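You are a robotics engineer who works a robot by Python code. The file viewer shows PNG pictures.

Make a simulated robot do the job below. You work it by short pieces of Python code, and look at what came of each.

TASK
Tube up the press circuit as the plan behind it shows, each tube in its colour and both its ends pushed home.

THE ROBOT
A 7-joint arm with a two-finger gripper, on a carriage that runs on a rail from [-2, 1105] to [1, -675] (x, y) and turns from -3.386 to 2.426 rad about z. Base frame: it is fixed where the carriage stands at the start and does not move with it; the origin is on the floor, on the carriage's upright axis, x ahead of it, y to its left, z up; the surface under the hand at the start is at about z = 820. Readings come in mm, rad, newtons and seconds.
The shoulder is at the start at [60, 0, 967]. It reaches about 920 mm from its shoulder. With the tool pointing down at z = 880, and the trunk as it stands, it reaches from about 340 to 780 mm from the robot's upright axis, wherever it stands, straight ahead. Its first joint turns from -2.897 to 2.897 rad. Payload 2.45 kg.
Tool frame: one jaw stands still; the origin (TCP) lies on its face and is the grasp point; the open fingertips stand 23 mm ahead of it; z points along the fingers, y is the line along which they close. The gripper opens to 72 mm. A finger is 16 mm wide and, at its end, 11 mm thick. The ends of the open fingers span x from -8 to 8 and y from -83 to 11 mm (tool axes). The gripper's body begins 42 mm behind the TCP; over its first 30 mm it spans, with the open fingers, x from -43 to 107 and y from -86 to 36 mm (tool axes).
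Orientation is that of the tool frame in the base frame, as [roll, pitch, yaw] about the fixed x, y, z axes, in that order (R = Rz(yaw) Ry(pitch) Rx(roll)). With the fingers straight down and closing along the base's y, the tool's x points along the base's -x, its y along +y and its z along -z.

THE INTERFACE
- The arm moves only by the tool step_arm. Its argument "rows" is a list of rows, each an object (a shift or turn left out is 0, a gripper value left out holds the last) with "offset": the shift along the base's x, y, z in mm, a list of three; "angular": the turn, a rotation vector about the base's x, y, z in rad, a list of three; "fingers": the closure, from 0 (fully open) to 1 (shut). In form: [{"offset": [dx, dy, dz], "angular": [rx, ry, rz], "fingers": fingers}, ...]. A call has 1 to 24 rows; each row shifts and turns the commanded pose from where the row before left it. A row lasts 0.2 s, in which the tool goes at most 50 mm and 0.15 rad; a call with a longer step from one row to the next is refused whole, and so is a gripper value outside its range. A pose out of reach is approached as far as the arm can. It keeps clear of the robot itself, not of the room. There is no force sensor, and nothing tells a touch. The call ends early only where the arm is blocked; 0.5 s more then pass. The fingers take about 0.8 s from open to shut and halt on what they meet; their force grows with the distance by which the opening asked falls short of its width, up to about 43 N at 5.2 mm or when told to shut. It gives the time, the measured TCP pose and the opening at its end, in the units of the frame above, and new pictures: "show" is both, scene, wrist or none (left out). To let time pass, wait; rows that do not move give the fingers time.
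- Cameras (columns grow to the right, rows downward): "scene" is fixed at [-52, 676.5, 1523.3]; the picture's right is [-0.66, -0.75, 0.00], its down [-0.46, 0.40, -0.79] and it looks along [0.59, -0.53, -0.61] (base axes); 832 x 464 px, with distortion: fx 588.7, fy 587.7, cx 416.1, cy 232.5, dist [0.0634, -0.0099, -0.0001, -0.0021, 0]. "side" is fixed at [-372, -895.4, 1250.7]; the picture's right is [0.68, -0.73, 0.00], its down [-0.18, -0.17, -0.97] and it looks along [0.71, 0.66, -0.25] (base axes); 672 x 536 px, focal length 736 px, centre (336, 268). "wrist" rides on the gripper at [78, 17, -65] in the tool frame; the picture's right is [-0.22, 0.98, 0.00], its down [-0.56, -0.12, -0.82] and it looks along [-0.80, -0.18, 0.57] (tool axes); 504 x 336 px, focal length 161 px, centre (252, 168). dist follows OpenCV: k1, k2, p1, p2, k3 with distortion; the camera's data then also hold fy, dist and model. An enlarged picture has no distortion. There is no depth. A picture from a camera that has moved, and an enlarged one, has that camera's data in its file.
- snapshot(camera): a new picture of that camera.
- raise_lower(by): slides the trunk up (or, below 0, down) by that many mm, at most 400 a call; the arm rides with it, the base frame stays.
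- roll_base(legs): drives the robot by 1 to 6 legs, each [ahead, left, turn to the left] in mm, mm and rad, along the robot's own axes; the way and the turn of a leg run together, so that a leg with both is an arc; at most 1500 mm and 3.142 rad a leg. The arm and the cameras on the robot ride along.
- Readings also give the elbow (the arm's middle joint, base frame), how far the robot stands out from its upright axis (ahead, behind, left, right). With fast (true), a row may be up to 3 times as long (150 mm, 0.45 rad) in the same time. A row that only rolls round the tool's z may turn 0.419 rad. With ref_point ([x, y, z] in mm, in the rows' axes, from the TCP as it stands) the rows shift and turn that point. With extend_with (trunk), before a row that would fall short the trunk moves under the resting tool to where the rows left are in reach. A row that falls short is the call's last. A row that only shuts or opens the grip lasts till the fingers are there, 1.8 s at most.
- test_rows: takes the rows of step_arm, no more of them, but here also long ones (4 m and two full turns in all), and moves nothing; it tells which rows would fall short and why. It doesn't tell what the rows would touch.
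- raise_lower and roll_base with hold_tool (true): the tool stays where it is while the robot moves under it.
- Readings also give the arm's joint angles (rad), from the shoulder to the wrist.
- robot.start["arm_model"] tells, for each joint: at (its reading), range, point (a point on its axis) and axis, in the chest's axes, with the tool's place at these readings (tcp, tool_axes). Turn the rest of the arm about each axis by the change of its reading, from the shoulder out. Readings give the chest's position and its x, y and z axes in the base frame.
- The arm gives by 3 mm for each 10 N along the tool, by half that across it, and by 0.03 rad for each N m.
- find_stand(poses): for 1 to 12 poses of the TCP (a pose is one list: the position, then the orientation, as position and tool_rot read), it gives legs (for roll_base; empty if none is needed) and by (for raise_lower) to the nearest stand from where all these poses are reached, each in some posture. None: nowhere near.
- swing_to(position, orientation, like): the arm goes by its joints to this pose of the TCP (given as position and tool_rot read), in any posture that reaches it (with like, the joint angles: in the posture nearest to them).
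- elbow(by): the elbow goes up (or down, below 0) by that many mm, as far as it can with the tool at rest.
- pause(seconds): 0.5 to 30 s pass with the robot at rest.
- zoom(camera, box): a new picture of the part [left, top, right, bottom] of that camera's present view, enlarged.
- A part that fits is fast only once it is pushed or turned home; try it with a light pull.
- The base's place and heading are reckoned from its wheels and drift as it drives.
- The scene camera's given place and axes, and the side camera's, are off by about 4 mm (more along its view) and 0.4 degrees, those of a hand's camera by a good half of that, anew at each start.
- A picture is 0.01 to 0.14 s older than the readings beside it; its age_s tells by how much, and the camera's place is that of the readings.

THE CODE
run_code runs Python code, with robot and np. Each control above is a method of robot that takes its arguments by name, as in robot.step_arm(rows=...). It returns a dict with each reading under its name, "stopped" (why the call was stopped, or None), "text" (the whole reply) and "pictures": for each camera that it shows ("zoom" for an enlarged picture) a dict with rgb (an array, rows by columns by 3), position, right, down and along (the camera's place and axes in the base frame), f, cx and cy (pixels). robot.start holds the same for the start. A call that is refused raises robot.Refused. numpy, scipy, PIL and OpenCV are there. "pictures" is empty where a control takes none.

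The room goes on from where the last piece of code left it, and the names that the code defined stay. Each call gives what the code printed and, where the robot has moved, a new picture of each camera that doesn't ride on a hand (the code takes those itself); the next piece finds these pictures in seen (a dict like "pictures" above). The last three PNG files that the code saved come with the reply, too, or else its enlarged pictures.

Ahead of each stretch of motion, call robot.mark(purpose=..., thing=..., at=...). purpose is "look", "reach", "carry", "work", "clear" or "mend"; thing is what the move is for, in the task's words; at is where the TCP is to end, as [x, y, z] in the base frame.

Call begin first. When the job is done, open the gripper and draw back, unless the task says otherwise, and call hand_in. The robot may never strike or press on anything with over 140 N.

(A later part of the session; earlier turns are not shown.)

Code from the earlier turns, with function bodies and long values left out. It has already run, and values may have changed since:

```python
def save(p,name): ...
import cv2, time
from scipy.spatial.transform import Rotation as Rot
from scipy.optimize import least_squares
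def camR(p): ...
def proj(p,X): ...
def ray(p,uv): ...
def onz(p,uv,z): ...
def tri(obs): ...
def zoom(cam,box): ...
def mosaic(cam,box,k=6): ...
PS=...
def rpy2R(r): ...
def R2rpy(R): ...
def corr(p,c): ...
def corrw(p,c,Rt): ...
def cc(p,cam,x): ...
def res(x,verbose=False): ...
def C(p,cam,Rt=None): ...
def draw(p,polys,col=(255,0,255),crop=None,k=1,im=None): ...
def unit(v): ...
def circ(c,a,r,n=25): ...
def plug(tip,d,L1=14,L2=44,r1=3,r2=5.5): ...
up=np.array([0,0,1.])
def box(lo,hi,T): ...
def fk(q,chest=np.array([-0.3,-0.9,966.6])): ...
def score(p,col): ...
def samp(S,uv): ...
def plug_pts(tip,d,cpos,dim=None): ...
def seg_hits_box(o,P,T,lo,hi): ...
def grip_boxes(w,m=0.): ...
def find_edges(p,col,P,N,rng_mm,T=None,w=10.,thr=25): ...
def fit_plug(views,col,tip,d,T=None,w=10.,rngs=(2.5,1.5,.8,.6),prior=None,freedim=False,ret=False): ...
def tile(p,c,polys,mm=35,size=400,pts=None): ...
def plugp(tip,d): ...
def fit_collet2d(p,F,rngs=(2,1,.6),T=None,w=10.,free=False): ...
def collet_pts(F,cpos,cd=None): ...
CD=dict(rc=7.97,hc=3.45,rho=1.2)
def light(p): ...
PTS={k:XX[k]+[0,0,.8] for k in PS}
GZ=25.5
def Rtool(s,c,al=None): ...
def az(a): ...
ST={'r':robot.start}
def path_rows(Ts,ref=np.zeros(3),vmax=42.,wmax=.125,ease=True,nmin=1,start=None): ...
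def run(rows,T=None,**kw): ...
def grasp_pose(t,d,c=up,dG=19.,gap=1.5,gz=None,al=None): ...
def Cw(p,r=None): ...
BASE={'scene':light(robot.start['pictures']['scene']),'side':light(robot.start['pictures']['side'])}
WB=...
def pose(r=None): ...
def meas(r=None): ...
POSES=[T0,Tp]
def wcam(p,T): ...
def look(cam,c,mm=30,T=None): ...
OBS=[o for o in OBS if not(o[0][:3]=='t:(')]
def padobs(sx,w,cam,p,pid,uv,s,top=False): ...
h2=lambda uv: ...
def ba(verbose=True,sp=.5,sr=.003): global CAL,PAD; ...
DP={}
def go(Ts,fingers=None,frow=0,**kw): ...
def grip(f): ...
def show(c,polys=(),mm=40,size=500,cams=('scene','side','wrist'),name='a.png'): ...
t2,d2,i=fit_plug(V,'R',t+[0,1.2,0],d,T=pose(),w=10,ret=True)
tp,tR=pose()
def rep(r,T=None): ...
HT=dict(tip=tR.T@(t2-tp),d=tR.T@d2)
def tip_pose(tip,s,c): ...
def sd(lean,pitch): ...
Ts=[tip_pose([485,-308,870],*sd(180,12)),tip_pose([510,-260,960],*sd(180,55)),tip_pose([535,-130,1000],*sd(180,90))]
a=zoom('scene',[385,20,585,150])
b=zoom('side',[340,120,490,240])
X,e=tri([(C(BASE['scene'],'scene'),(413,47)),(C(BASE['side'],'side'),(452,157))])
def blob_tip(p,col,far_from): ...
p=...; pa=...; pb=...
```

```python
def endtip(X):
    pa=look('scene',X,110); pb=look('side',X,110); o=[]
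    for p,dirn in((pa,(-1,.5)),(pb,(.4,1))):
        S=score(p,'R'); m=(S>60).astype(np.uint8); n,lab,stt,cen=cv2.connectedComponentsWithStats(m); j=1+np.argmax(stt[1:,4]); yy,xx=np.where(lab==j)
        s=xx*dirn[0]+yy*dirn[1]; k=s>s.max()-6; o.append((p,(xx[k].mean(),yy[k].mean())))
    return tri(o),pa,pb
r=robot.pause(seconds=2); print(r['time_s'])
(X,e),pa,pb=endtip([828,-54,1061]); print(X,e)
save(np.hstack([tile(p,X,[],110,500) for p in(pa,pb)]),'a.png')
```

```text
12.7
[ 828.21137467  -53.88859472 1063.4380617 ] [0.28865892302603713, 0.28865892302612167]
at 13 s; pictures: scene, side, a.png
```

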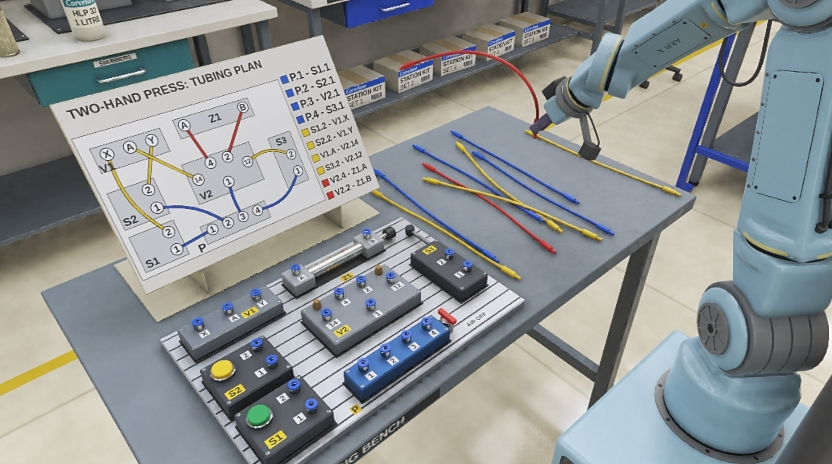

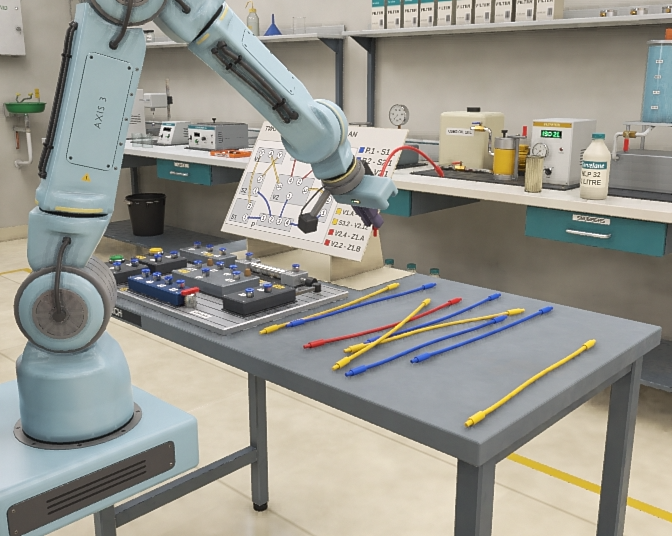

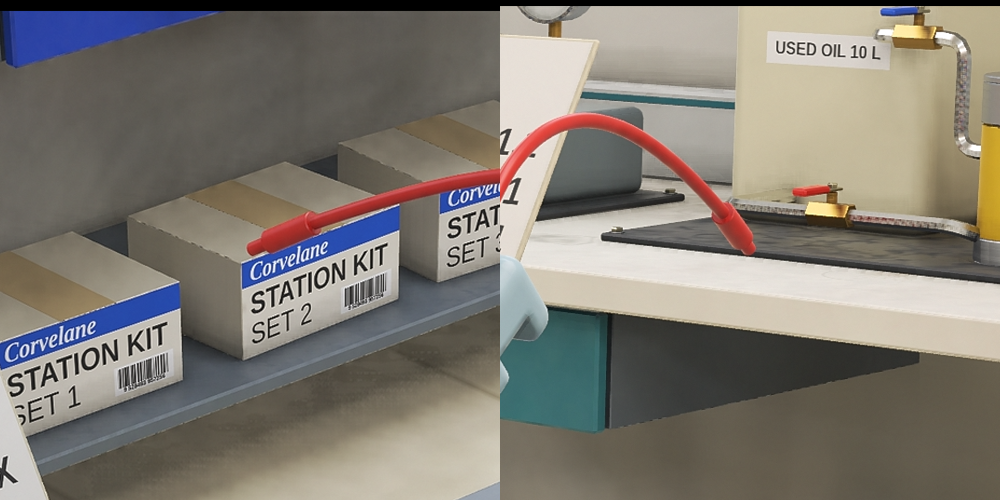

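```python
tp,tR=pose(); th=tp+tR@HT['tip']; dh=tR@HT['d']
V=[look(k,th-dh*15,30) for k in('scene','side','wrist')]
t2,d2,i=fit_plug(V,'R',th,dh,T=pose(),w=9,ret=True); E=i.pop('E'); print(t2,d2,i); print('tip in tool',tR.T@(t2-tp),tR.T@d2,HT)
im1=np.hstack([tile(p,t2-d2*15,plugp(t2,d2),30,400,e[0]) for p,e in zip(V,E)])
d0=unit(az(15)*np.cos(.7)-up*np.sin(.7)); V2=[look(k,X-d0*20,40) for k in('scene','side')]
te,de,i=fit_plug(V2,'R',X,d0,rngs=(5,3,2,1,.6),ret=True); E=i.pop('E'); print(te,de,i,np.degrees(np.arcsin(-de[2])),np.degrees(np.arctan2(de[1],de[0])))
im2=np.hstack([tile(p,te-de*20,plugp(te,de),30,400,e[0]) for p,e in zip(V2,E)]+[np.zeros((400,400,3),np.uint8)])
save(np.vstack([im1,im2]),'a.png')
```

```text
[ 534.76239139 -130.03155197 1000.20564579] [ 0.00055361 -0.00828293 -0.99996554] {'n': [22, 18, 37], 'rms': 0.48, 'sd': [0.08, 0.05, 0.05, 0.0, 0.01]}
tip in tool [12.54279348 -4.58272466 39.80794752] [ 0.64596739 -0.00095606  0.76336441] {'tip': array([12.49443277, -4.54819392, 40.11812882]), 'd': array([0.64641206, 0.00732331, 0.76295335])}
[ 827.76302782  -53.78184747 1063.84636282] [ 0.83781071  0.21362869 -0.50243009] {'n': [56, 57], 'rms': 0.57, 'sd': [0.06, 0.06, 0.05, 0.0, 0.0]} 30.160904035043465 14.304714119433967
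at 13 s; pictures: a.png
```

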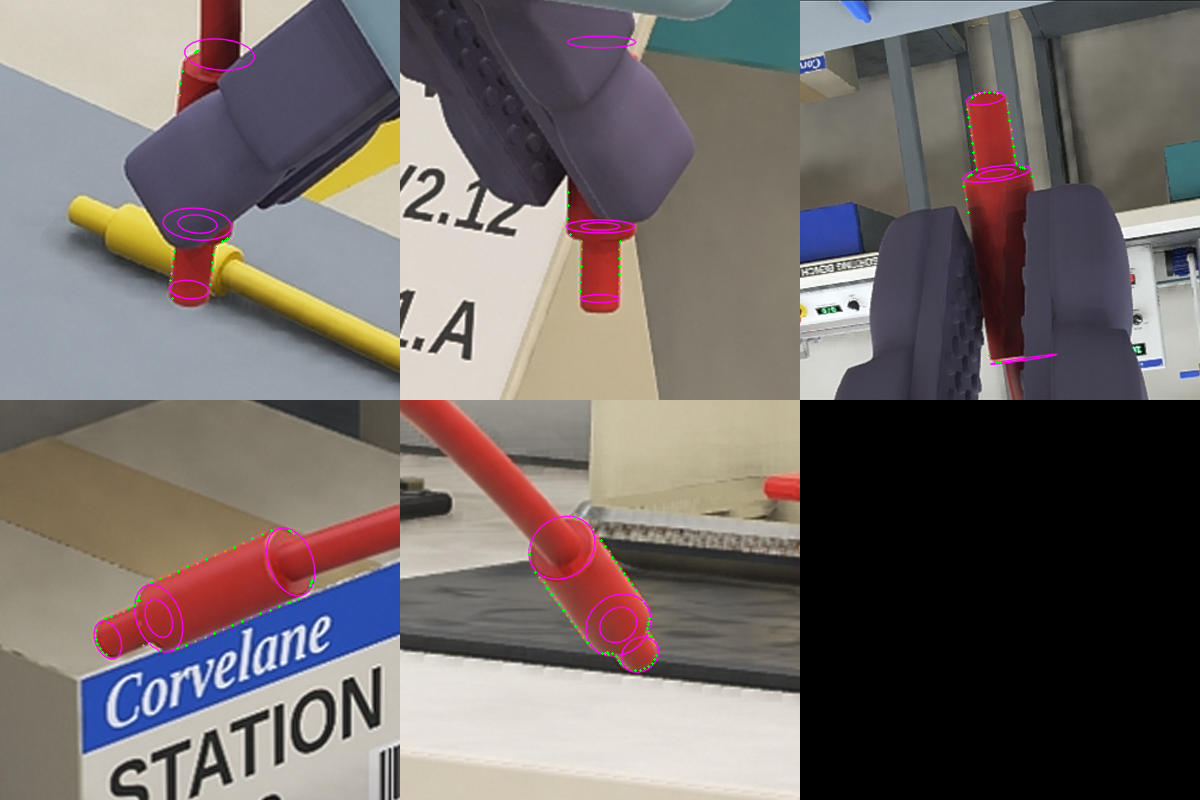

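```python
LF=408.-78
def planar(k0,fx,fz,lg3,m,n=60):
    """tube from the top of an upright sleeve; unit weight per length; fx,fz: force of what lies beyond on the base section"""
    ds=LF/n; th=np.pi/2; x=0;z=39.; M=k0; P=[(x,z)]
    for i in range(n):
        Fz=fz+(i+.5)*ds
        thm=th+M/lg3*ds/2; x+=np.cos(thm)*ds; z+=np.sin(thm)*ds
        M2=M-(np.cos(thm)*Fz-np.sin(thm)*fx)*ds; th+=(M+M2)/2/lg3*ds; M=M2; P.append((x,z))
    return np.array(P),th,M
def hang(lg3,m):
    from scipy.optimize import brentq
    f=lambda k0:(lambda P,th,M:M+m*20*np.cos(th))(*planar(k0,0,-LF-m,lg3,m))
    ks=np.linspace(-1e5,-1e4,40); v=[f(k) for k in ks]; j=[i for i in range(39) if v[i]*v[i+1]<0][0]
    P,th,M=planar(brentq(f,ks[j],ks[j+1]),0,-LF-m,lg3,m); return np.vstack([P,P[-1]+39*np.array([np.cos(th),np.sin(th)])]),th
def rr(x):
    P,th=hang(x[0]*1e6,x[1]); return [P[-1,0]-302.7,P[-1,1]-65,(np.degrees(th)+30.2)*3]
s=least_squares(rr,[5,60]); print(s.x,s.fun); LG3=s.x[0]*1e6; MS=s.x[1]
HANG,_=hang(LG3,MS); print(HANG[::6].round(0).tolist())
def arch2d(dd):
    x0=np.array([-LG3*np.pi/LF,0.])
    for d_ in np.linspace(210,dd,8):
        s=least_squares(lambda x:(lambda P,th,M:[P[-1,0]-d_,P[-1,1]-39,(th+np.pi/2)*100])(*planar(x[0],x[1],-LF/2,LG3,MS)),x0,x_scale=[1e4,100]); x0=s.x
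    return planar(x0[0],x0[1],-LF/2,LG3,MS)[0]
CON={'b1':('P.1','S1.1'),'b2':('P.2','S2.1'),'b3':('P.3','V2.1'),'b4':('P.4','S3.1'),'y1':('S1.2','V1.X'),'y2':('S2.2','V1.Y'),'y3':('V2.14','V1.A'),'y4':('V2.12','S3.2'),'r1':('V2.4','Z1.A'),'r2':('V2.2','Z1.B')}
ARCH={}
for k,(a,b) in CON.items():
    A,B=PTS[a],PTS[b]; dd=np.linalg.norm(B-A); P=arch2d(dd); P=np.vstack([[[0,15],[0,27]],P,[[dd,27],[dd,15]]]); ARCH[k]=A-11*up+np.outer(P[:,0],unit(B-A))+np.outer(P[:,1],up); print(k,round(dd),'top',ARCH[k][:,2].max().round(),'bulge',P[:,0].min().round())
def hang3(F,phi): return np.array(F)-11*up+np.outer(HANG[:,0],az(phi))+np.outer(HANG[:,1],up)
p=C(robot.snapshot(camera='scene')['pictures']['scene'],'scene')
save(draw(p,[hang3([534.8,-130,998.7+11],14.5)]+list(ARCH.values()),k=2,crop=(100,0,640,464)),'a.png')
```

```text
Traceback (most recent call last):
  File "code22", line 18, in <module>
    s=least_squares(rr,[5,60]); print(s.x,s.fun); LG3=s.x[0]*1e6; MS=s.x[1]
  File "code22", line 17, in rr
    P,th=hang(x[0]*1e6,x[1]); return [P[-1,0]-302.7,P[-1,1]-65,(np.degrees(th)+30.2)*3]
         ~~~~^^^^^^^^^^^^^^^
  File "code22", line 14, in hang
    ks=np.linspace(-1e5,-1e4,40); v=[f(k) for k in ks]; j=[i for i in range(39) if v[i]*v[i+1]<0][0]
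                                                          ~~~~~~~~~~~~~~~~~~~~~~~~~~~~~~~~~~~~~~~^^^
IndexError: list index out of range
at 13 s; pictures: none, as the robot has not moved
```

```python
def hang(lg3,m):
    from scipy.optimize import brentq
    f=lambda k0:(lambda P,th,M:M+m*20*np.cos(th))(*planar(k0,0,-LF-m,lg3,m))
    ks=np.linspace(-1.6e5,-1e2,60); v=[f(k) for k in ks]; j=[i for i in range(59) if v[i]*v[i+1]<0]
    P,th,M=planar(brentq(f,ks[j[0]],ks[j[0]+1]) if j else 0.,0,-LF-m,lg3,m); return np.vstack([P,P[-1]+39*np.array([np.cos(th),np.sin(th)])]),th
for m in (40,70,100,150):
    s=least_squares(lambda x:rr([x[0],m]),[3+m/40.],bounds=(2,12)); print(m,s.x,s.fun)
s=least_squares(rr,[5,80],bounds=([2,10],[12,200]),x_scale=[1,30]); print(s.x,s.fun); LG3=s.x[0]*1e6; MS=s.x[1]
HANG,_=hang(LG3,MS); print(HANG[::6].round(0).tolist())
def arch2d(dd):
    x0=np.array([-LG3*np.pi/LF,0.])
    for d_ in np.linspace(210,dd,8):
        s=least_squares(lambda x:(lambda P,th,M:[P[-1,0]-d_,P[-1,1]-39,(th+np.pi/2)*100])(*planar(x[0],x[1],-LF/2,LG3,MS)),x0,x_scale=[1e4,100]); x0=s.x
    return planar(x0[0],x0[1],-LF/2,LG3,MS)[0]
CON={'b1':('P.1','S1.1'),'b2':('P.2','S2.1'),'b3':('P.3','V2.1'),'b4':('P.4','S3.1'),'y1':('S1.2','V1.X'),'y2':('S2.2','V1.Y'),'y3':('V2.14','V1.A'),'y4':('V2.12','S3.2'),'r1':('V2.4','Z1.A'),'r2':('V2.2','Z1.B')}
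ARCH={}
for k,(a,b) in CON.items():
    A,B=PTS[a],PTS[b]; dd=np.linalg.norm(B-A); P=arch2d(dd); P=np.vstack([[[0,15],[0,27]],P,[[dd,27],[dd,15]]]); ARCH[k]=A-11*up+np.outer(P[:,0],unit(B-A))+np.outer(P[:,1],up); print(k,round(dd),'top',ARCH[k][:,2].max().round(),'bulge',P[:,0].min().round())
def hang3(F,phi): return np.array(F)-11*up+np.outer(HANG[:,0],az(phi))+np.outer(HANG[:,1],up)
p=C(robot.snapshot(camera='scene')['pictures']['scene'],'scene')
save(draw(p,[hang3([534.8,-130,998.7+11],14.5)]+list(ARCH.values()),k=2,crop=(100,0,640,464)),'a.png')
```

```text
40 [3.83710394] [  8.09667789 -11.48827548  16.4413389 ]
70 [4.61354067] [ 5.88974676 -9.16435956 13.05329175]
100 [5.38993993] [ 4.28106044 -7.51368781 10.70237156]
150 [6.68417076] [ 2.39657316 -5.61824427  8.06277076]
[  7.97874402 200.        ] [ 1.10540559 -4.33939931  6.32006445]
[[0.0, 39.0], [6.0, 71.0], [25.0, 99.0], [51.0, 118.0], [82.0, 129.0], [115.0, 132.0], [148.0, 128.0], [179.0, 120.0], [210.0, 108.0], [240.0, 94.0], [269.0, 79.0]]
b1 93 top 1040.0 bulge -6.0
b2 160 top 1026.0 bulge 0.0
b3 88 top 1040.0 bulge -7.0
b4 151 top 1029.0 bulge -0.0
y1 201 top 1012.0 bulge 0.0
y2 109 top 1037.0 bulge -3.0
y3 155 top 1028.0 bulge 0.0
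y4 118 top 1036.0 bulge -2.0
r1 98 top 1039.0 bulge -5.0
r2 129 top 1034.0 bulge -1.0
at 13 s; pictures: a.png
```

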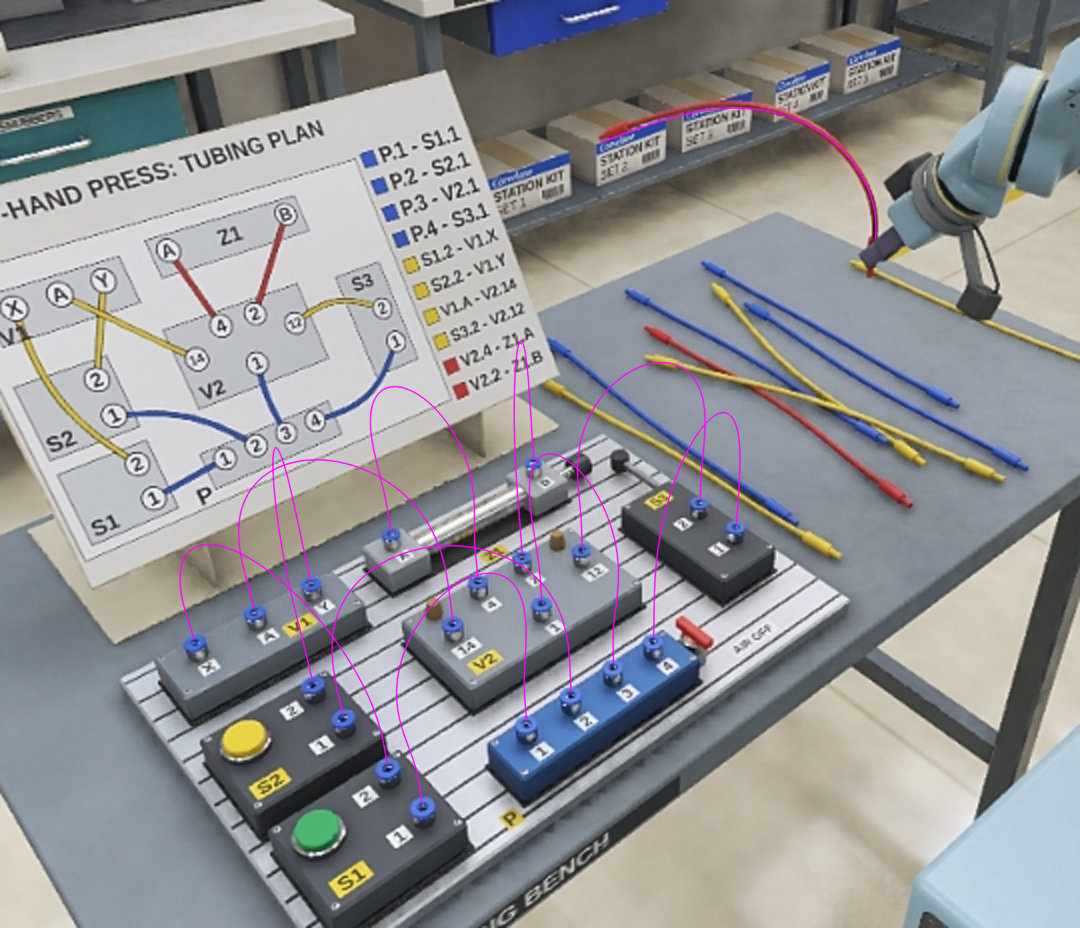

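```python
import itertools
FP=[(-6,50,-32,17),(26,80,-80,36),(14,54,-14,23),(38,165,-32,42),(108,148,8,42)]
def fp_dist(F,c,P,FPs=FP):
    u=az(c); v=np.cross(u,up); U=(P-F)@u; Vv=(P-F)@v; best=1e9
    for u0,u1,v0,v1 in FPs:
        du=np.maximum(u0-U,U-u1); dv=np.maximum(v0-Vv,Vv-v1)
        dd=np.where((du<0)&(dv<0),np.maximum(du,dv),np.hypot(np.maximum(du,0),np.maximum(dv,0))); best=min(best,dd.min())
    return best-4
def grip_spheres():
    S=[]
    for x in(-10,10):
        for y in(-72,-45,-15,20):
            for z in(-52,-66): S.append((x,y,z,14))
    S+=[(-30,y,z,16) for y in(-6,6) for z in(-60,-72)]+[(0,0,z,36) for z in(-95,-120,-145)]+[(0,0,-181,55),(86,19,-72,22),(60,14,-85,10),(0,6,15,11),(0,-25,15,11),(0,6,-15,11),(0,-25,-15,11)]
    return np.array(S,float)
GS=grip_spheres(); PN=unit([-(1146-884),0,886-734])
def plan_dist(P,r=0):
    P=np.atleast_2d(P); a=np.array([734,0,884.]); e=unit([152,0,262]); s=np.clip((P-a)@e,-70,303); y=np.clip(P[:,1],82,542)
    Q=a+np.outer(s,e); Q[:,1]=y; Q[s<0,0]=738; dd=np.linalg.norm(P-Q,axis=1); behind=((P-a)@PN<0)&(P[:,1]>82)&(P[:,1]<542)&(s<303)
    return (np.where(behind,-dd,dd)-r).min()
def gs_world(T): return T[0]+GS[:,:3]@T[1].T
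ANG=np.arange(0,360,15); KS=list(CON)
def ins_pose(F,c,h=0): 
    R=Rtool(-up,az(c)); return (np.array(F)+up*(8+h)-R@[0,-4.6,GZ],R)
def g2_pose(F,phi,roll=0):
    s,c=sd(phi,30); c=Rot.from_rotvec(s*np.radians(roll)).apply(c); R=Rtool(s,c); return (np.array(F)+az(phi)*(303-17)+up*(53+10)-R@[0,-4.6,GZ],R)
def reach(T,by):
    w=T[0]-181.6*T[1][:,2]; sh=np.array([60,by,967.]); D=np.linalg.norm(w-sh); 
    if D>712 or np.hypot(*(w-sh)[:2])<230: return False
    hz=unit((w-sh)*[1,1,0]); el=np.arcsin((w-sh)[2]/D)-np.arccos(np.clip((327**2+D*D-411**2)/(2*327*D),-1,1)); f=hz*np.cos(el)+up*np.sin(el)
    return f@T[1][:,2]>np.cos(np.radians(108))
CL={(f,c):np.array([fp_dist(PTS[f],c,ARCH[k]) for k in KS]) for f in PS for c in ANG}
CP={(f,c):plan_dist(gs_world(ins_pose(PTS[f],c)),GS[:,3]) for f in PS for c in ANG}
from scipy.spatial.distance import cdist
HC={};G2={};HP={}
for f in PS:
    for ph in ANG:
        H=hang3(PTS[f],ph); HC[f,ph]=np.array([cdist(H[:,:2],ARCH[k][:,:2]).min()-6 for k in KS]); T=g2_pose(PTS[f],ph); W=gs_world(T)
        G2[f,ph]=np.array([(cdist(W[:,:2],ARCH[k][:,:2])-GS[:,3:]).min()-3 for k in KS]); HP[f,ph]=min(plan_dist(H,5),plan_dist(W,GS[:,3]))
def intri(P,A,B,Cc):
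    cr=lambda a,b:(b[0]-a[0])*(P[:,1]-a[1])-(b[1]-a[1])*(P[:,0]-a[0]); s=[cr(A,B),cr(B,Cc),cr(Cc,A)]
    return (((s[0]>0)&(s[1]>0)&(s[2]>0))|((s[0]<0)&(s[1]<0)&(s[2]<0))).any()
wrap=lambda a:(a+180)%360-180
pen=lambda d:np.clip(14-d,0,None)**1.5/10
def options(k,by,steer):
    O=[]
    for a,b in(CON[k],CON[k][::-1]):
        th=np.degrees(np.arctan2(*(PTS[b]-PTS[a])[[1,0]]))
        for ph in ANG:
            if abs(wrap(ph-th))>125 or HP[a,ph]<15 or not reach(g2_pose(PTS[a],ph),by): continue
            sw=np.array([intri(ARCH[j],PTS[a],PTS[a]+303*az(ph),PTS[b]) for j in KS])*4.
            base=(wrap(ph-th)/70)**2
            c1s=[c for c in ANG if abs(wrap(ph-c-180))<=steer and CP[a,c]>15 and reach(ins_pose(PTS[a],c,25),by)]
            c2s=[c for c in ANG if abs(wrap(c-th))<=100 and CP[b,c]>15 and reach(ins_pose(PTS[b],c,25),by)]
            if not c1s or not c2s: continue
            O.append((a,b,ph,base,pen(HC[a,ph])*.7+pen(G2[a,ph]-6)+sw,c1s,np.array([(wrap(ph-c-180)/70)**2+(wrap(c-190)/110)**2 for c in c1s]),np.array([pen(CL[a,c]) for c in c1s]),
                      c2s,np.array([((wrap(th-ph)+wrap(th-c))/80)**2+(wrap(c-th)/110)**2+(wrap(c-190)/140)**2 for c in c2s]),np.array([pen(CL[b,c]) for c in c2s])))
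    return O
def solve(bys,steer,done=(),first=None):
    OP={(k,by):options(k,by,steer) for k in KS if k not in done for by in bys}; m0=sum(1<<KS.index(k) for k in done); best={m0:(0,[])}
    for n in range(len(done),10):
        nb={}
        for m,(c0,pl) in best.items():
            mask=np.array([(m>>i)&1 for i in range(10)],float)
            for i,k in enumerate(KS):
                if mask[i] or (n==len(done) and first and k[0]!=first): continue
                bb=None
                for by in bys:
                    for a,b,ph,base,hp,c1s,k1,p1,c2s,k2,p2 in OP[k,by]:
                        x1=k1+p1@mask; x2=k2+p2@mask; j1=x1.argmin(); j2=x2.argmin(); c=base+hp@mask+x1[j1]+x2[j2]+(.5 if by!=bys[0] else 0)
                        if bb is None or c<bb[0]: bb=(c,(k,by,a,int(c1s[j1]),int(ph),b,int(c2s[j2]),round(c,1),round(float(p1[j1]@mask),1),round(float(hp@mask),1),round(float(p2[j2]@mask),1)))
                if bb and (m|1<<i not in nb or c0+bb[0]<nb[m|1<<i][0]): nb[m|1<<i]=(c0+bb[0],pl+[bb[1]])
        best=nb
    return best.get(1023)
for bys,steer in(([0],90),([0,300],90),([0,300],15)):
    s=solve(bys,steer,first='r'); print(bys,steer,s and round(s[0],1))
    if s:
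        for l in s[1]: print('  ',*l)
```

```text
[0] 90 100.3
   r2 0 Z1.B 255 105 V2.2 165 0.9 0.0 0.0 0.0
   y1 0 V1.X 270 165 S1.2 210 1.9 0.0 0.0 0.0
   y3 0 V1.A 195 285 V2.14 180 6.5 3.9 0.0 0.0
   y2 0 V1.Y 285 195 S2.2 210 34.0 0.0 9.2 20.1
   r1 0 Z1.A 285 180 V2.4 195 14.6 10.2 0.0 2.5
   b1 0 P.1 240 90 S1.1 120 0.7 0.0 0.0 0.0
   b2 0 S2.1 120 255 P.2 225 32.5 30.2 1.4 0.0
   b3 0 V2.1 195 285 P.3 165 5.7 0.0 0.0 0.3
   y4 0 V2.12 180 300 S3.2 225 1.2 0.0 0.0 0.0
   b4 0 P.4 180 285 S3.1 240 2.3 0.0 0.0 0.3
[0, 300] 90 36.5
   r1 0 Z1.A 285 150 V2.4 210 1.7 0.0 0.0 0.0
   y2 300 V1.Y 75 195 S2.2 135 3.0 0.0 0.0 0.0
   b1 0 S1.1 135 285 P.1 255 0.7 0.0 0.0 0.0
   y3 300 V2.14 210 105 V1.A 75 8.9 0.3 4.0 0.0
   b2 300 S2.1 90 255 P.2 225 1.5 0.0 0.0 0.0
   r2 0 V2.2 180 300 Z1.B 285 1.8 0.0 0.0 0.0
   b3 0 V2.1 195 285 P.3 165 5.7 0.0 0.0 0.3
   y4 0 V2.12 180 300 S3.2 225 1.2 0.0 0.0 0.0
   b4 0 P.4 180 285 S3.1 240 2.3 0.0 0.0 0.3
   y1 300 V1.X 75 165 S1.2 105 9.8 0.0 0.0 3.3
[0, 300] 15 84.8
   r1 300 V2.4 225 60 Z1.A 285 2.4 0.0 0.0 0.0
   y2 300 V1.Y 90 255 S2.2 105 13.7 0.0 9.1 0.0
   y3 300 V2.14 210 45 V1.A 75 11.6 0.3 9.8 0.0
   b2 300 S2.1 105 270 P.2 210 1.5 0.0 0.0 0.0
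   y1 300 S1.2 195 30 V1.X 75 7.3 4.7 0.0 0.0
   b1 0 S1.1 105 270 P.1 180 12.8 0.0 2.1 7.7
   b3 0 P.3 180 345 V2.1 285 2.2 0.0 0.0 0.0
   r2 300 Z1.B 240 75 V2.2 225 20.9 0.0 18.0 0.5
   y4 0 S3.2 165 330 V2.12 180 3.4 0.0 0.0 0.0
   b4 0 S3.1 300 135 P.4 180 9.0 6.0 0.0 0.0
at 13 s; pictures: none, as the robot has not moved
```

```python
def tilt_pose(tip,lean,tau=0,phi=0):
    R0=Rot.from_rotvec(np.cross(up,az(phi))*np.radians(tau)); return tip_pose(tip,R0.apply(-up),R0.apply(az(lean)))
F=PTS['Z1.A']
Ts=[tilt_pose([555,-20,1010],235,10,85),tilt_pose([615,200,1000],280,15,152),tilt_pose(F+[-3,-8,70],285,8,155),tilt_pose(F+[0,0,8],285)]
rows,Tk=path_rows(Ts,ref=HT['tip']); print(len(rows),[round(plan_dist(gs_world(T),GS[:,3])) for T in Tk])
r=robot.test_rows(rows=rows[:24]); print(r['text'],r.keys())
```

```text
21 [310, 309, 306, 301, 294, 285, 276, 262, 247, 233, 216, 199, 186, 174, 159, 146, 131, 113, 92, 63, 38, 27]
every row is in reach dict_keys(['stopped', 'text', 'every row is in reach', 'pictures'])
at 13 s; pictures: scene, side
```

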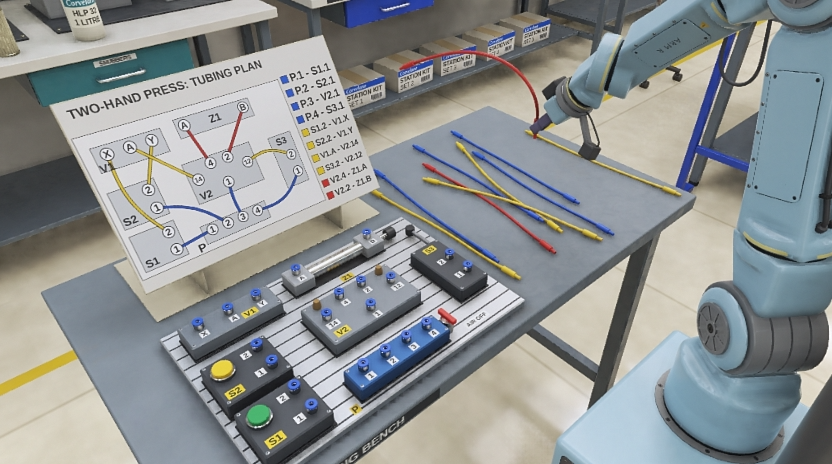

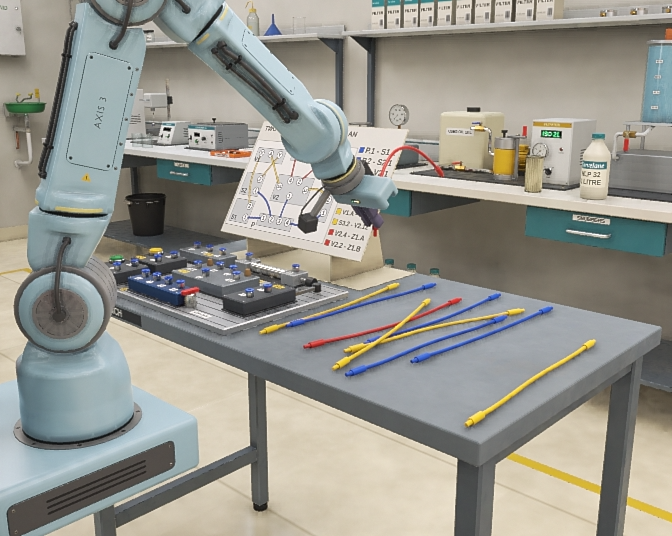

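```python
Ts=[tilt_pose([555,-20,1010],235,10,85),tilt_pose([612,200,1000],275,15,152),tilt_pose(F+[-3,-8,70],278,8,155),tilt_pose(F+[0,0,8],278)]
robot.mark(purpose='carry',thing='red tube, first end, to Z1.A',at=Ts[-1][0].round(0).tolist())
go(Ts,ref=HT['tip'])
tp,tR=pose(); th=tp+tR@HT['tip']
V=show(F+[0,0,8],plugp(th,tR@HT['d'])+[circ(F,up,8)],25)
```

```text
t 17.0 pos [645.6 312.8 922.3] w 8.7 q [-0.0, 0.96, 0.62, 1.25, -0.03, 1.01, -1.77] err [-0.2 -2.3  0.6] [ 0.002 -0.005 -0.002]
at 17 s; pictures: scene, side, a.png
```

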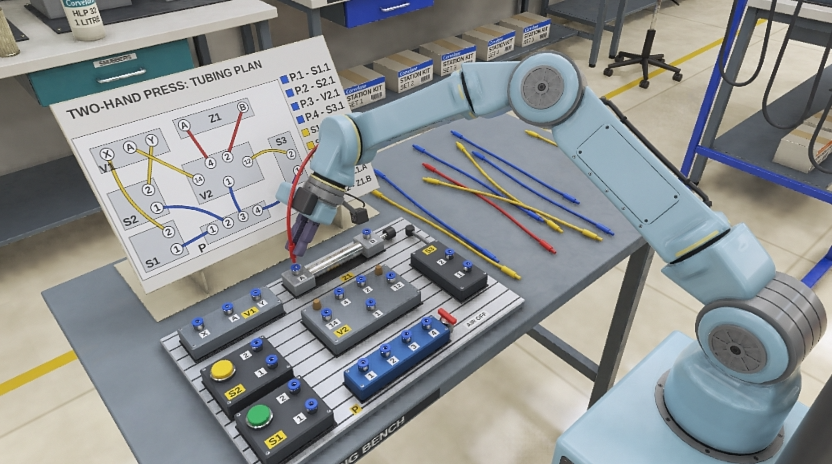

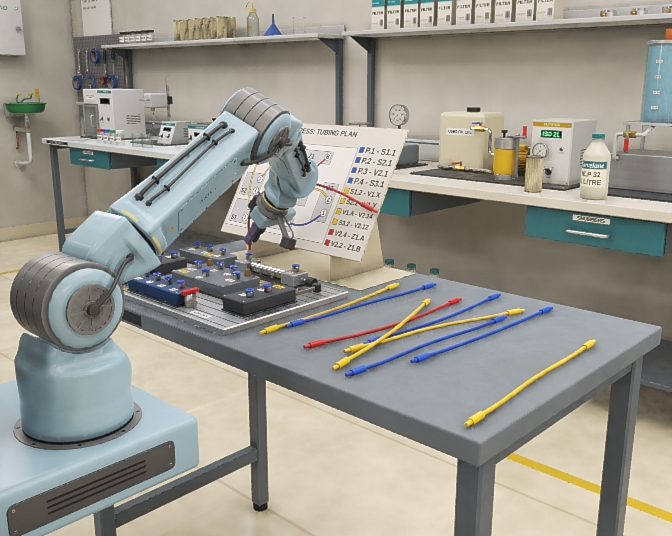

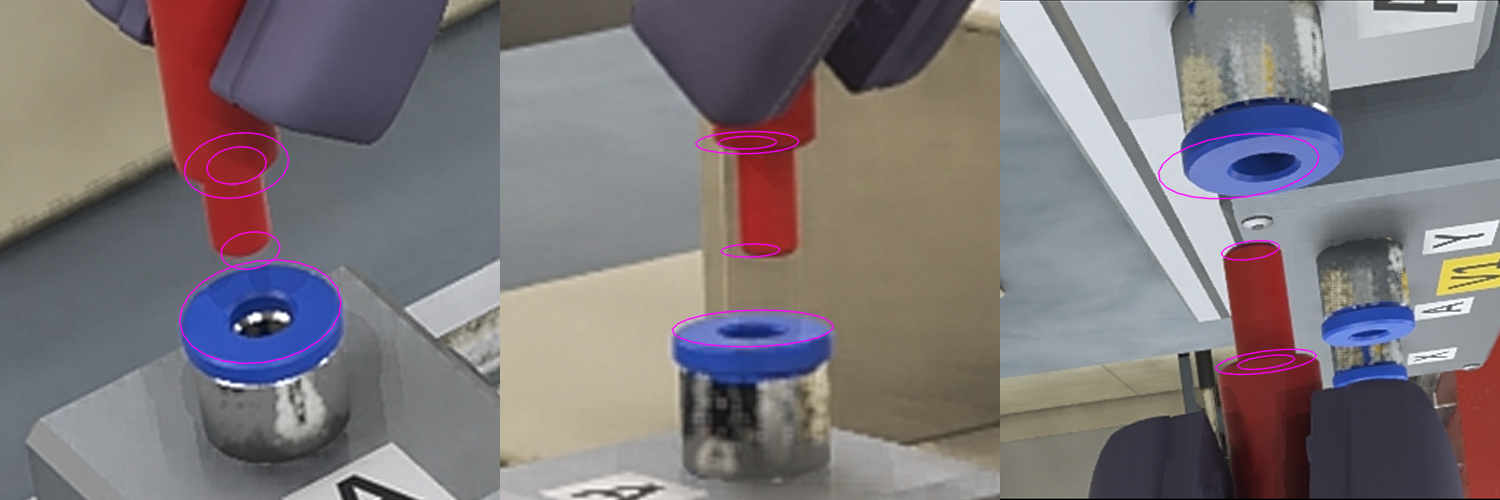

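```python
a=zoom('scene',[220,90,440,300]); b=zoom('side',[210,110,410,280]); save(a,'a.png'); save(b,'b.png')
p=zoom('wrist',[0,0,504,336]); save(cv2.resize(p['rgb'],None,fx=2,fy=2),'c.png')
```

```text
at 17 s; pictures: a.png, b.png, c.png
```

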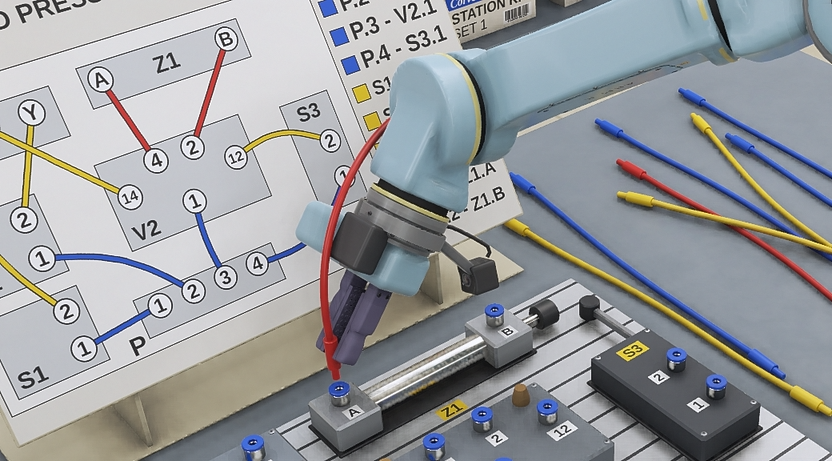

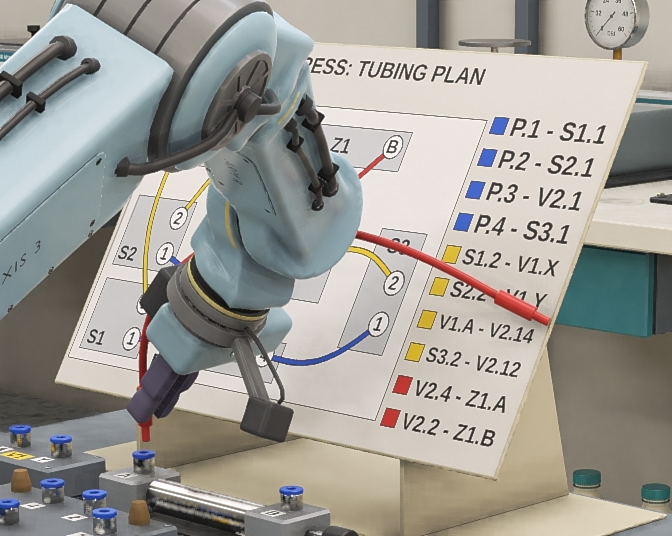

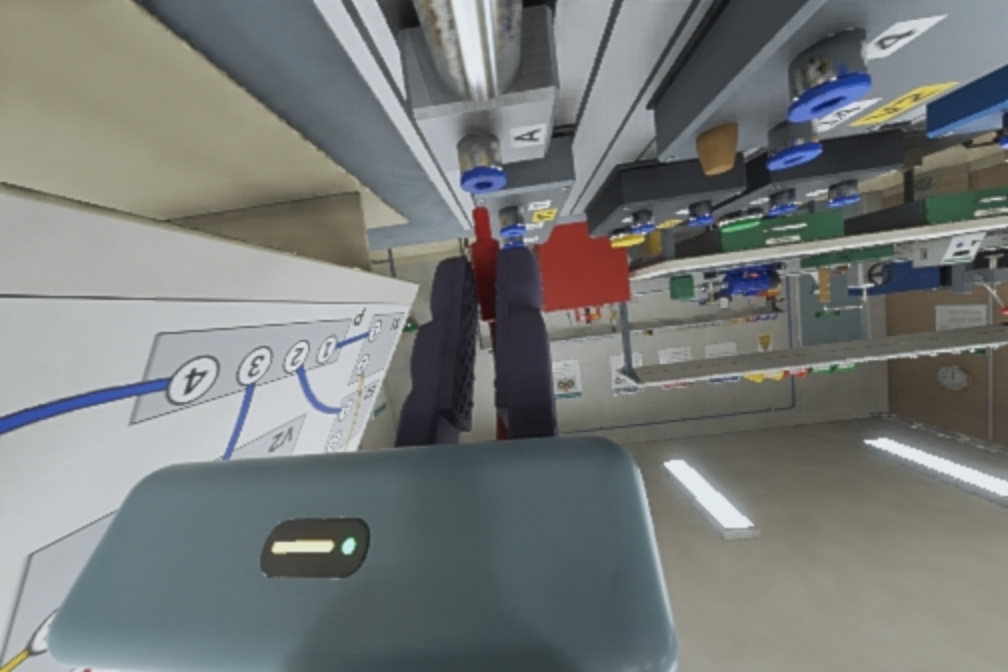

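```python
def wrist_base(T): return wcam(WB,T)
def locate(target=None,nmax=8,w=10.,T=None,skip=(),sp=3.,sr=.008,first=4.,vb=True,keep=None):
    """true hand pose from the collars that the wrist camera sees"""
    T=T or pose(); b=wrist_base(T); c=[]
    for k in PS:
        if k in skip: continue
        P=PTS[k]; z=(P-b['position'])@b['along']
        if z<25: continue
        uv=proj(b,P)[0]; m=9*b['f']/z
        if not(m<uv[0]<504-m and m<uv[1]<336-m): continue
        Q=np.array([P,P+4*b['right'],P-4*b['right']])
        if any(seg_hits_box(b['position'],Q,T,lo,hi).any() for lo,hi in grip_boxes(w,1)[:3]): continue
        c.append((np.linalg.norm(P-b['position'])-(500 if k==target else 0),k))
    ks=[k for _,k in sorted(c)[:nmax]]; pics={}
    for k in ks:
        got=None
        for p in pics.values():
            uv=proj(p,PTS[k])[0]; m=14*p['f']/((PTS[k]-p['position'])@p['along'])
            if m<uv[0]<504-m and m<uv[1]<336-m and p['f']>700: got=p
        pics[k]=got or look('wrist',PTS[k],18,T)
    Te=T; ob={}
    for it,rg in enumerate(((first,2,1,.6),(1.5,.8,.6))):
        for k in ks:
            p=pics[k]; q=wcam(p,Te); uv,i=fit_collet2d(q,PTS[k],rg,Te,w); p['_sB']=q['_sB']; ob[k]=(uv,i)
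        good=[k for k in ks if ob[k][1]['n']>=(24 if k not in DONE else 18) and ob[k][1]['rms']<.75]
        un=lambda x:(T[0]+x[:3],Rot.from_rotvec(x[3:]).as_matrix()@T[1])
        def rs(x):
            t_=un(x); return np.concatenate([(proj(wcam(light(pics[k]),t_),PTS[k])[0]-ob[k][0])/max(.4,.07*pics[k]['f']/np.linalg.norm(PTS[k]-b['position'])) for k in good]+[x[:3]/sp,x[3:]/sr])
        s=least_squares(rs,np.zeros(6),loss='cauchy',f_scale=2.5,x_scale=[1,1,1,.005,.005,.005]); Te=un(s.x)
    sdv=np.sqrt(np.diag(np.linalg.inv(s.jac.T@s.jac)))
    if vb: print('locate: shift',s.x[:3].round(2),'turn',s.x[3:].round(4),'sd',sdv[:3].round(2),'|',' '.join('%s:%.1f'%(k,np.linalg.norm(s.fun[2*j:2*j+2])) for j,k in enumerate(good)),'| out',[k for k in ks if k not in good])
    ST['est']=Te; ST['loc']=dict(pics=pics,ob=ob,good=good,sd=sdv)
    if keep:
        POSES.append(T); DP[len(POSES)-1]=s.x
        for j,k in enumerate(good):
            if np.linalg.norm(s.fun[2*j:2*j+2])<4: OBS.append((k,'wrist',pics[k]['raw'],len(POSES)-1,ob[k][0],.6))
    return Te
DONE=set()
Te=locate('Z1.A',nmax=10,keep=True); L=ST['loc']
ims=[tile(wcam(L['pics'][k],Te),PTS[k],[circ(PTS[k],up,3.4)],14,250,L['ob'][k][1]['e']) for k in L['pics']]
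ims+=[np.zeros_like(ims[0])]*(10-len(ims)); save(np.vstack([np.hstack(ims[:5]),np.hstack(ims[5:])]),'a.png')
th=Te[0]+Te[1]@HT['tip']; dh=Te[1]@HT['d']; print('by wrist pose and old grip',th-F,dh)
V=[look(k,th-dh*12,28) for k in('scene','side','wrist')]
for vs in (V[:2],V,V[2:]):
    t2,d2,i=fit_plug(vs,'R',th,dh,T=Te,w=9,ret=True); E=i.pop('E'); print(len(vs),(t2-F).round(2),d2.round(4),i,(Te[1].T@(t2-Te[0])).round(2))
```

```text
locate: shift [ 2.29  0.53 -0.81] turn [ 0.0017 -0.0059 -0.0009] sd [0.11 0.55 0.25] | Z1.A:0.1 V1.Y:0.1 S1.1:0.0 | out ['V2.4', 'V2.14', 'S2.2', 'S2.1', 'S1.2']
by wrist pose and old grip [2.52867361 0.59366191 7.23574466] [ 0.00587409  0.00165519 -0.99998138]
2 [ 2.21 -0.31  7.71] [ 0.0093 -0.0051 -0.9999] {'n': [49, 32], 'rms': 0.25, 'sd': [0.06, 0.04, 0.05, 0.0, 0.0]} [12.83 -4.12 39.2 ]
3 [ 2.34 -0.31  7.63] [ 0.0093 -0.0035 -1.    ] {'n': [49, 32, 34], 'rms': 0.34, 'sd': [0.03, 0.03, 0.02, 0.0, 0.0]} [12.9  -4.25 39.25]
1 [ 2.34 -0.76  7.74] [ 0.0103 -0.0049 -0.9999] {'n': [34], 'rms': 0.22, 'sd': [0.09, 0.9, 0.21, 0.02, 0.0]} [13.17 -4.19 38.88]
at 17 s; pictures: a.png
```

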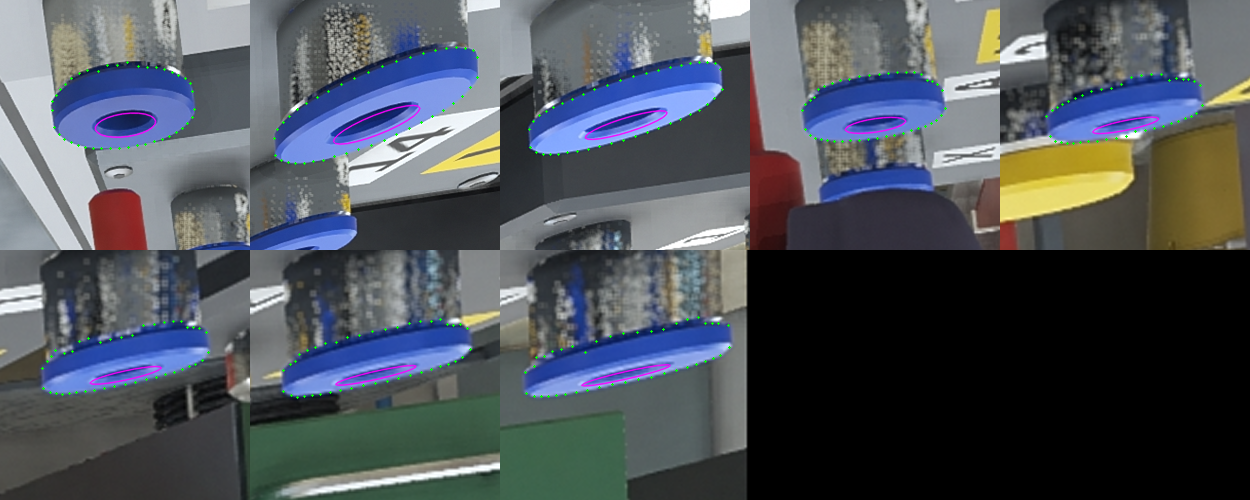

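```python
def fit_collet2d(p,F,rngs=(2,1,.6),T=None,w=10.,free=True):
    F=np.array(F,float); v=unit(F-p['position']); u1=unit(np.cross(v,up)); u2=np.cross(v,u1); cd=dict(CD)
    for rg in rngs:
        e,n,ok,pm=find_edges(p,'B',*collet_pts(F,p['position'],cd),rg,T,w,thr=18); fr=rg<1.2
        def un(x): return F+x[0]*u1+x[1]*u2, (dict(rc=CD['rc']+x[2],hc=CD['hc']+x[3]) if fr else cd)
        def r(x):
            F_,c_=un(x); return np.r_[(((proj(p,collet_pts(F_,p['position'],c_)[0])-e)*n).sum(1))[ok]/max(.5,pm*.08),x[:2]/5,x[2:]/.08]
        s=least_squares(r,np.zeros(4 if fr else 2),loss='soft_l1' if rg>1 else 'cauchy'); F,cd=un(s.x)
    f=s.fun[:ok.sum()]; inl=np.abs(f)<2
    return proj(p,F)[0],dict(n=int(inl.sum()),rms=round(float(np.sqrt(np.median(f**2))),2) if len(f) else 9,F=F,cd=cd,e=e)
OBS=[o for o in OBS if o[3]!=2]; POSES.pop(); ST.pop('est')
Te=locate('Z1.A',nmax=10,keep=True); print({k:(v[1]['n'],v[1]['rms'],round(float(v[1]['cd']['rc']),2),round(float(v[1]['cd']['hc']),2)) for k,v in ST['loc']['ob'].items()})
V[2]=dict(wcam(V[2],Te))
t2,d2,i=fit_plug(V[:2],'R',th,dh,T=Te,w=9); print((t2-F).round(2),(Te[1].T@(t2-Te[0])).round(2),(Te[1].T@d2).round(4),HT)
for p in V:
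    t3,d3,i=fit_plug([p],'R',t2,d2,T=Te,w=9,rngs=(1.5,.8,.6),prior=lambda a,b:np.r_[(b-d2)/.005,((a-t2)@unit(t2-p['position']))/.1]); print(p['cam'],(t3-t2).round(2),i['n'])
    OBS.append(('t:g0',p['cam'],p['raw'],2,proj(p,t3-d3*8)[0],.5))
PTS['t:g0']=Te[1].T@(t2-d2*8-Te[0])
ba(sp=1.,sr=.004); print(PTS['t:g0']+8*HT['d'])
```

```text
locate: shift [ 2.12 -0.2  -0.6 ] turn [ 0.0021 -0.007  -0.0029] sd [0.06 0.08 0.06] | Z1.A:0.7 V2.4:0.8 V2.14:2.8 V1.Y:1.6 S2.2:2.9 S2.1:2.7 S1.2:1.6 S1.1:1.3 | out []
{'Z1.A': (34, 0.45, 8.04, 3.37), 'V2.4': (36, 0.39, 8.15, 2.98), 'V2.14': (37, 0.32, 8.14, 2.97), 'V1.Y': (37, 0.29, 7.97, 3.88), 'S2.2': (38, 0.45, 8.03, 3.26), 'S2.1': (35, 0.45, 8.13, 3.05), 'S1.2': (35, 0.42, 8.11, 3.83), 'S1.1': (34, 0.44, 8.0, 3.69)}
[ 2.21 -0.31  7.71] [12.44 -4.3  39.82] [0.6521 0.0059 0.7581] {'tip': array([12.49443277, -4.54819392, 40.11812882]), 'd': array([0.64641206, 0.00732331, 0.76295335])}
scene [-0.01  0.01 -0.01] [49]
side [0.01 0.   0.03] [32]
wrist [ 0.1  -0.07 -0.06] [34]
   t:pad1_72_0 scene 0 [-2.6  0.4]
   t:pad1_None_0 side 0 [ 5.4 -0.1]
cal [ -1.0492   0.1959  -2.8075  -0.0035  -0.0051   0.004    0.2978  -5.0752  -0.3199  -0.0018   0.0009   0.0049   1.1651   0.5052  -0.4979   0.0012  -0.0017
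  -0.0023 875.4475 824.3973   7.734    0.9364 -31.4847] cost 37.2 176 mount [ 76.39  17.95 -60.34]
sd [1.5188 1.4301 1.0655 0.0003 0.0003 0.0014 1.8879 2.0026 0.7721 0.0002 0.0002 0.0014 0.2768 0.2564 0.2555 0.0019 0.0022 0.002  0.6129 0.6418 0.0908 0.0821
 0.2306] [0.77 0.75 0.61]
 pose 0 [-0.24 -0.18  0.01] [0.0009 0.0009 0.    ]
 pose 1 [-0.47  0.74  0.42] [ 0.0025 -0.0026 -0.0024]
 pose 2 [ 0.8  -0.26 -0.24] [ 0.0015 -0.0052 -0.0012]
[12.53929951 -4.39511837 39.82156203]
at 17 s; pictures: 153_zoom.png, 154_zoom.png, 155_zoom.png
```

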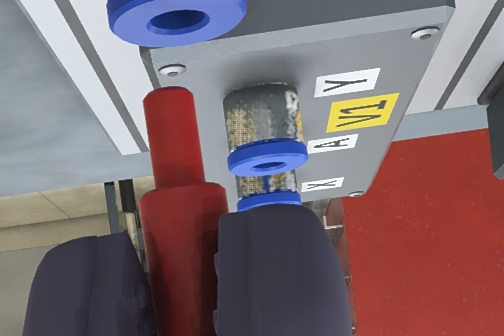

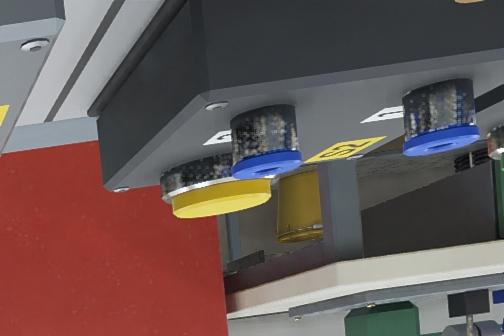

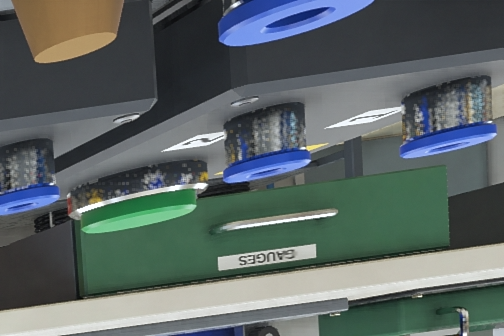

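```python
HT=dict(tip=np.array([12.5,-4.4,39.85]),d=unit([0.650,0.005,0.760])); F=PTS['Z1.A']
Ts=[tilt_pose([622,322,945],268,0,270),tilt_pose([575,312,975],232,10,268),tilt_pose([622,324,945],197,11,255),tilt_pose(F+[0,0,5],195)]
rows,Tk=path_rows(Ts,ref=HT['tip'],vmax=30,wmax=.11); print(len(rows)); tr=robot.test_rows(rows=rows[:24])['text']; print(tr)
def snap2():
    a=robot.snapshot(camera='scene'); b=robot.snapshot(camera='side'); return a['pictures']['scene'],b['pictures']['side']
if 'every row' in tr:
    robot.mark(purpose='mend',thing='red tube: swing its free end clear of the hand and the plan',at=Ts[-1][0].round(0).tolist())
    go(Ts,ref=HT['tip'],vmax=30,wmax=.11)
    SEQ=[robot.snapshot(camera='scene')['pictures']['scene'] for i in range(6)]
    save(np.vstack([np.hstack([p['rgb'][80:330,280:620] for p in SEQ[j:j+3]]) for j in(0,3)]),'a.png')
```

```text
17
every row is in reach
t 21.2 pos [628.4 333.  919.1] w 8.7 q [-1.0, 0.78, -0.64, 1.66, 0.92, 0.24, -0.56] err [-1.6  1.   0.3] [ 0.003 -0.001  0.005]
at 24 s; pictures: scene, side, a.png
```

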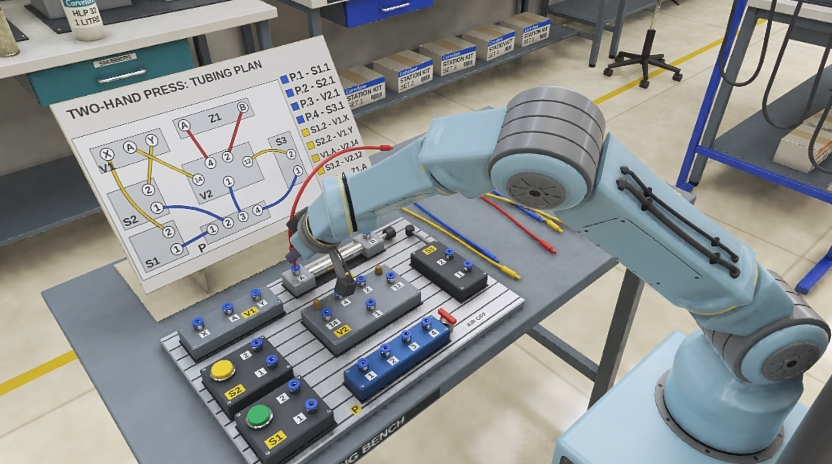

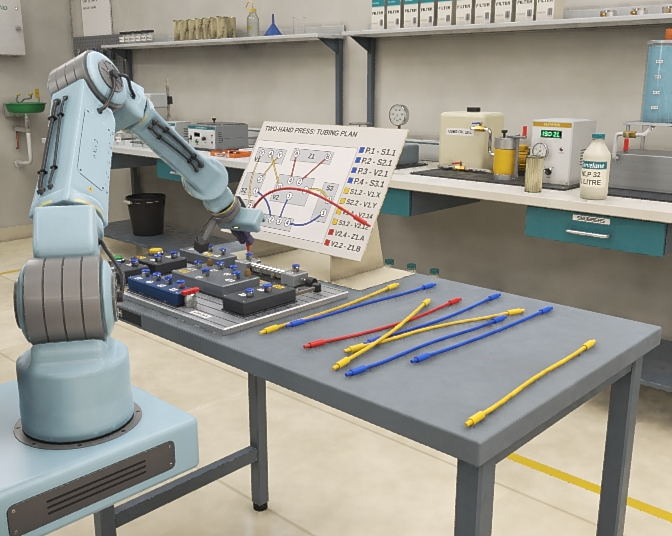

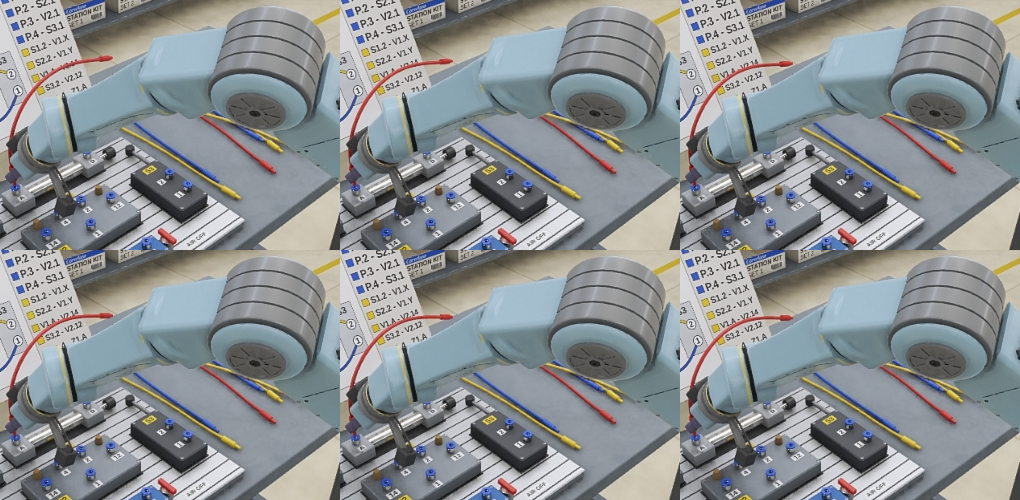

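```python
Sc=C(BASE['scene'],'scene'); Sd=C(BASE['side'],'side')
X,e=tri([(Sc,(392,148)),(Sd,(369,226))]); print(X,e)
d0=unit(unit((X-F)*[1,1,0])*.86-up*.5); V2=[look(k,X-d0*20,50) for k in('scene','side')]
te,de,i=fit_plug(V2,'R',X,d0,rngs=(5,3,2,1,.6),ret=True); E=i.pop('E'); print(te,de,i,np.degrees(np.arcsin(-de[2])),np.degrees(np.arctan2(de[1],de[0])),'az',np.degrees(np.arctan2(*(te-F)[[1,0]])),np.linalg.norm((te-F)[:2]),'plan',plan_dist([te,te-de*20,te-de*39,te-de*80]))
save(np.hstack([tile(p,te-de*20,plugp(te,de),50,500,e[0]) for p,e in zip(V2,E)]),'a.png')
for p in SEQ:
    S=score(dict(rgb=p['rgb']),'R')[130:165,360:410]; yy,xx=np.where(S>50); k=xx>xx.max()-10; print(round(xx[k].mean()+360,1),round(yy[k].mean()+130,1),p['age_s'])
```

```text
[728.75016142  51.86928568 963.76172403] [0.375467119500262, 0.3754671195003692]
[730.5080395   50.78423559 963.23465168] [ 0.25163974 -0.86863257 -0.42679608] {'n': [58, 63], 'rms': 0.54, 'sd': [0.08, 0.06, 0.04, 0.0, 0.0]} 25.264402630639182 -73.843887448454 az -73.44613959022504 293.1262118760819 plan 52.95943162918973
386.8 137.6 0.044
386.2 140.6 0.085
386.7 143.2 0.08
386.9 145.0 0.065
386.7 146.3 0.04
386.2 147.0 0.091
at 24 s; pictures: a.png
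```

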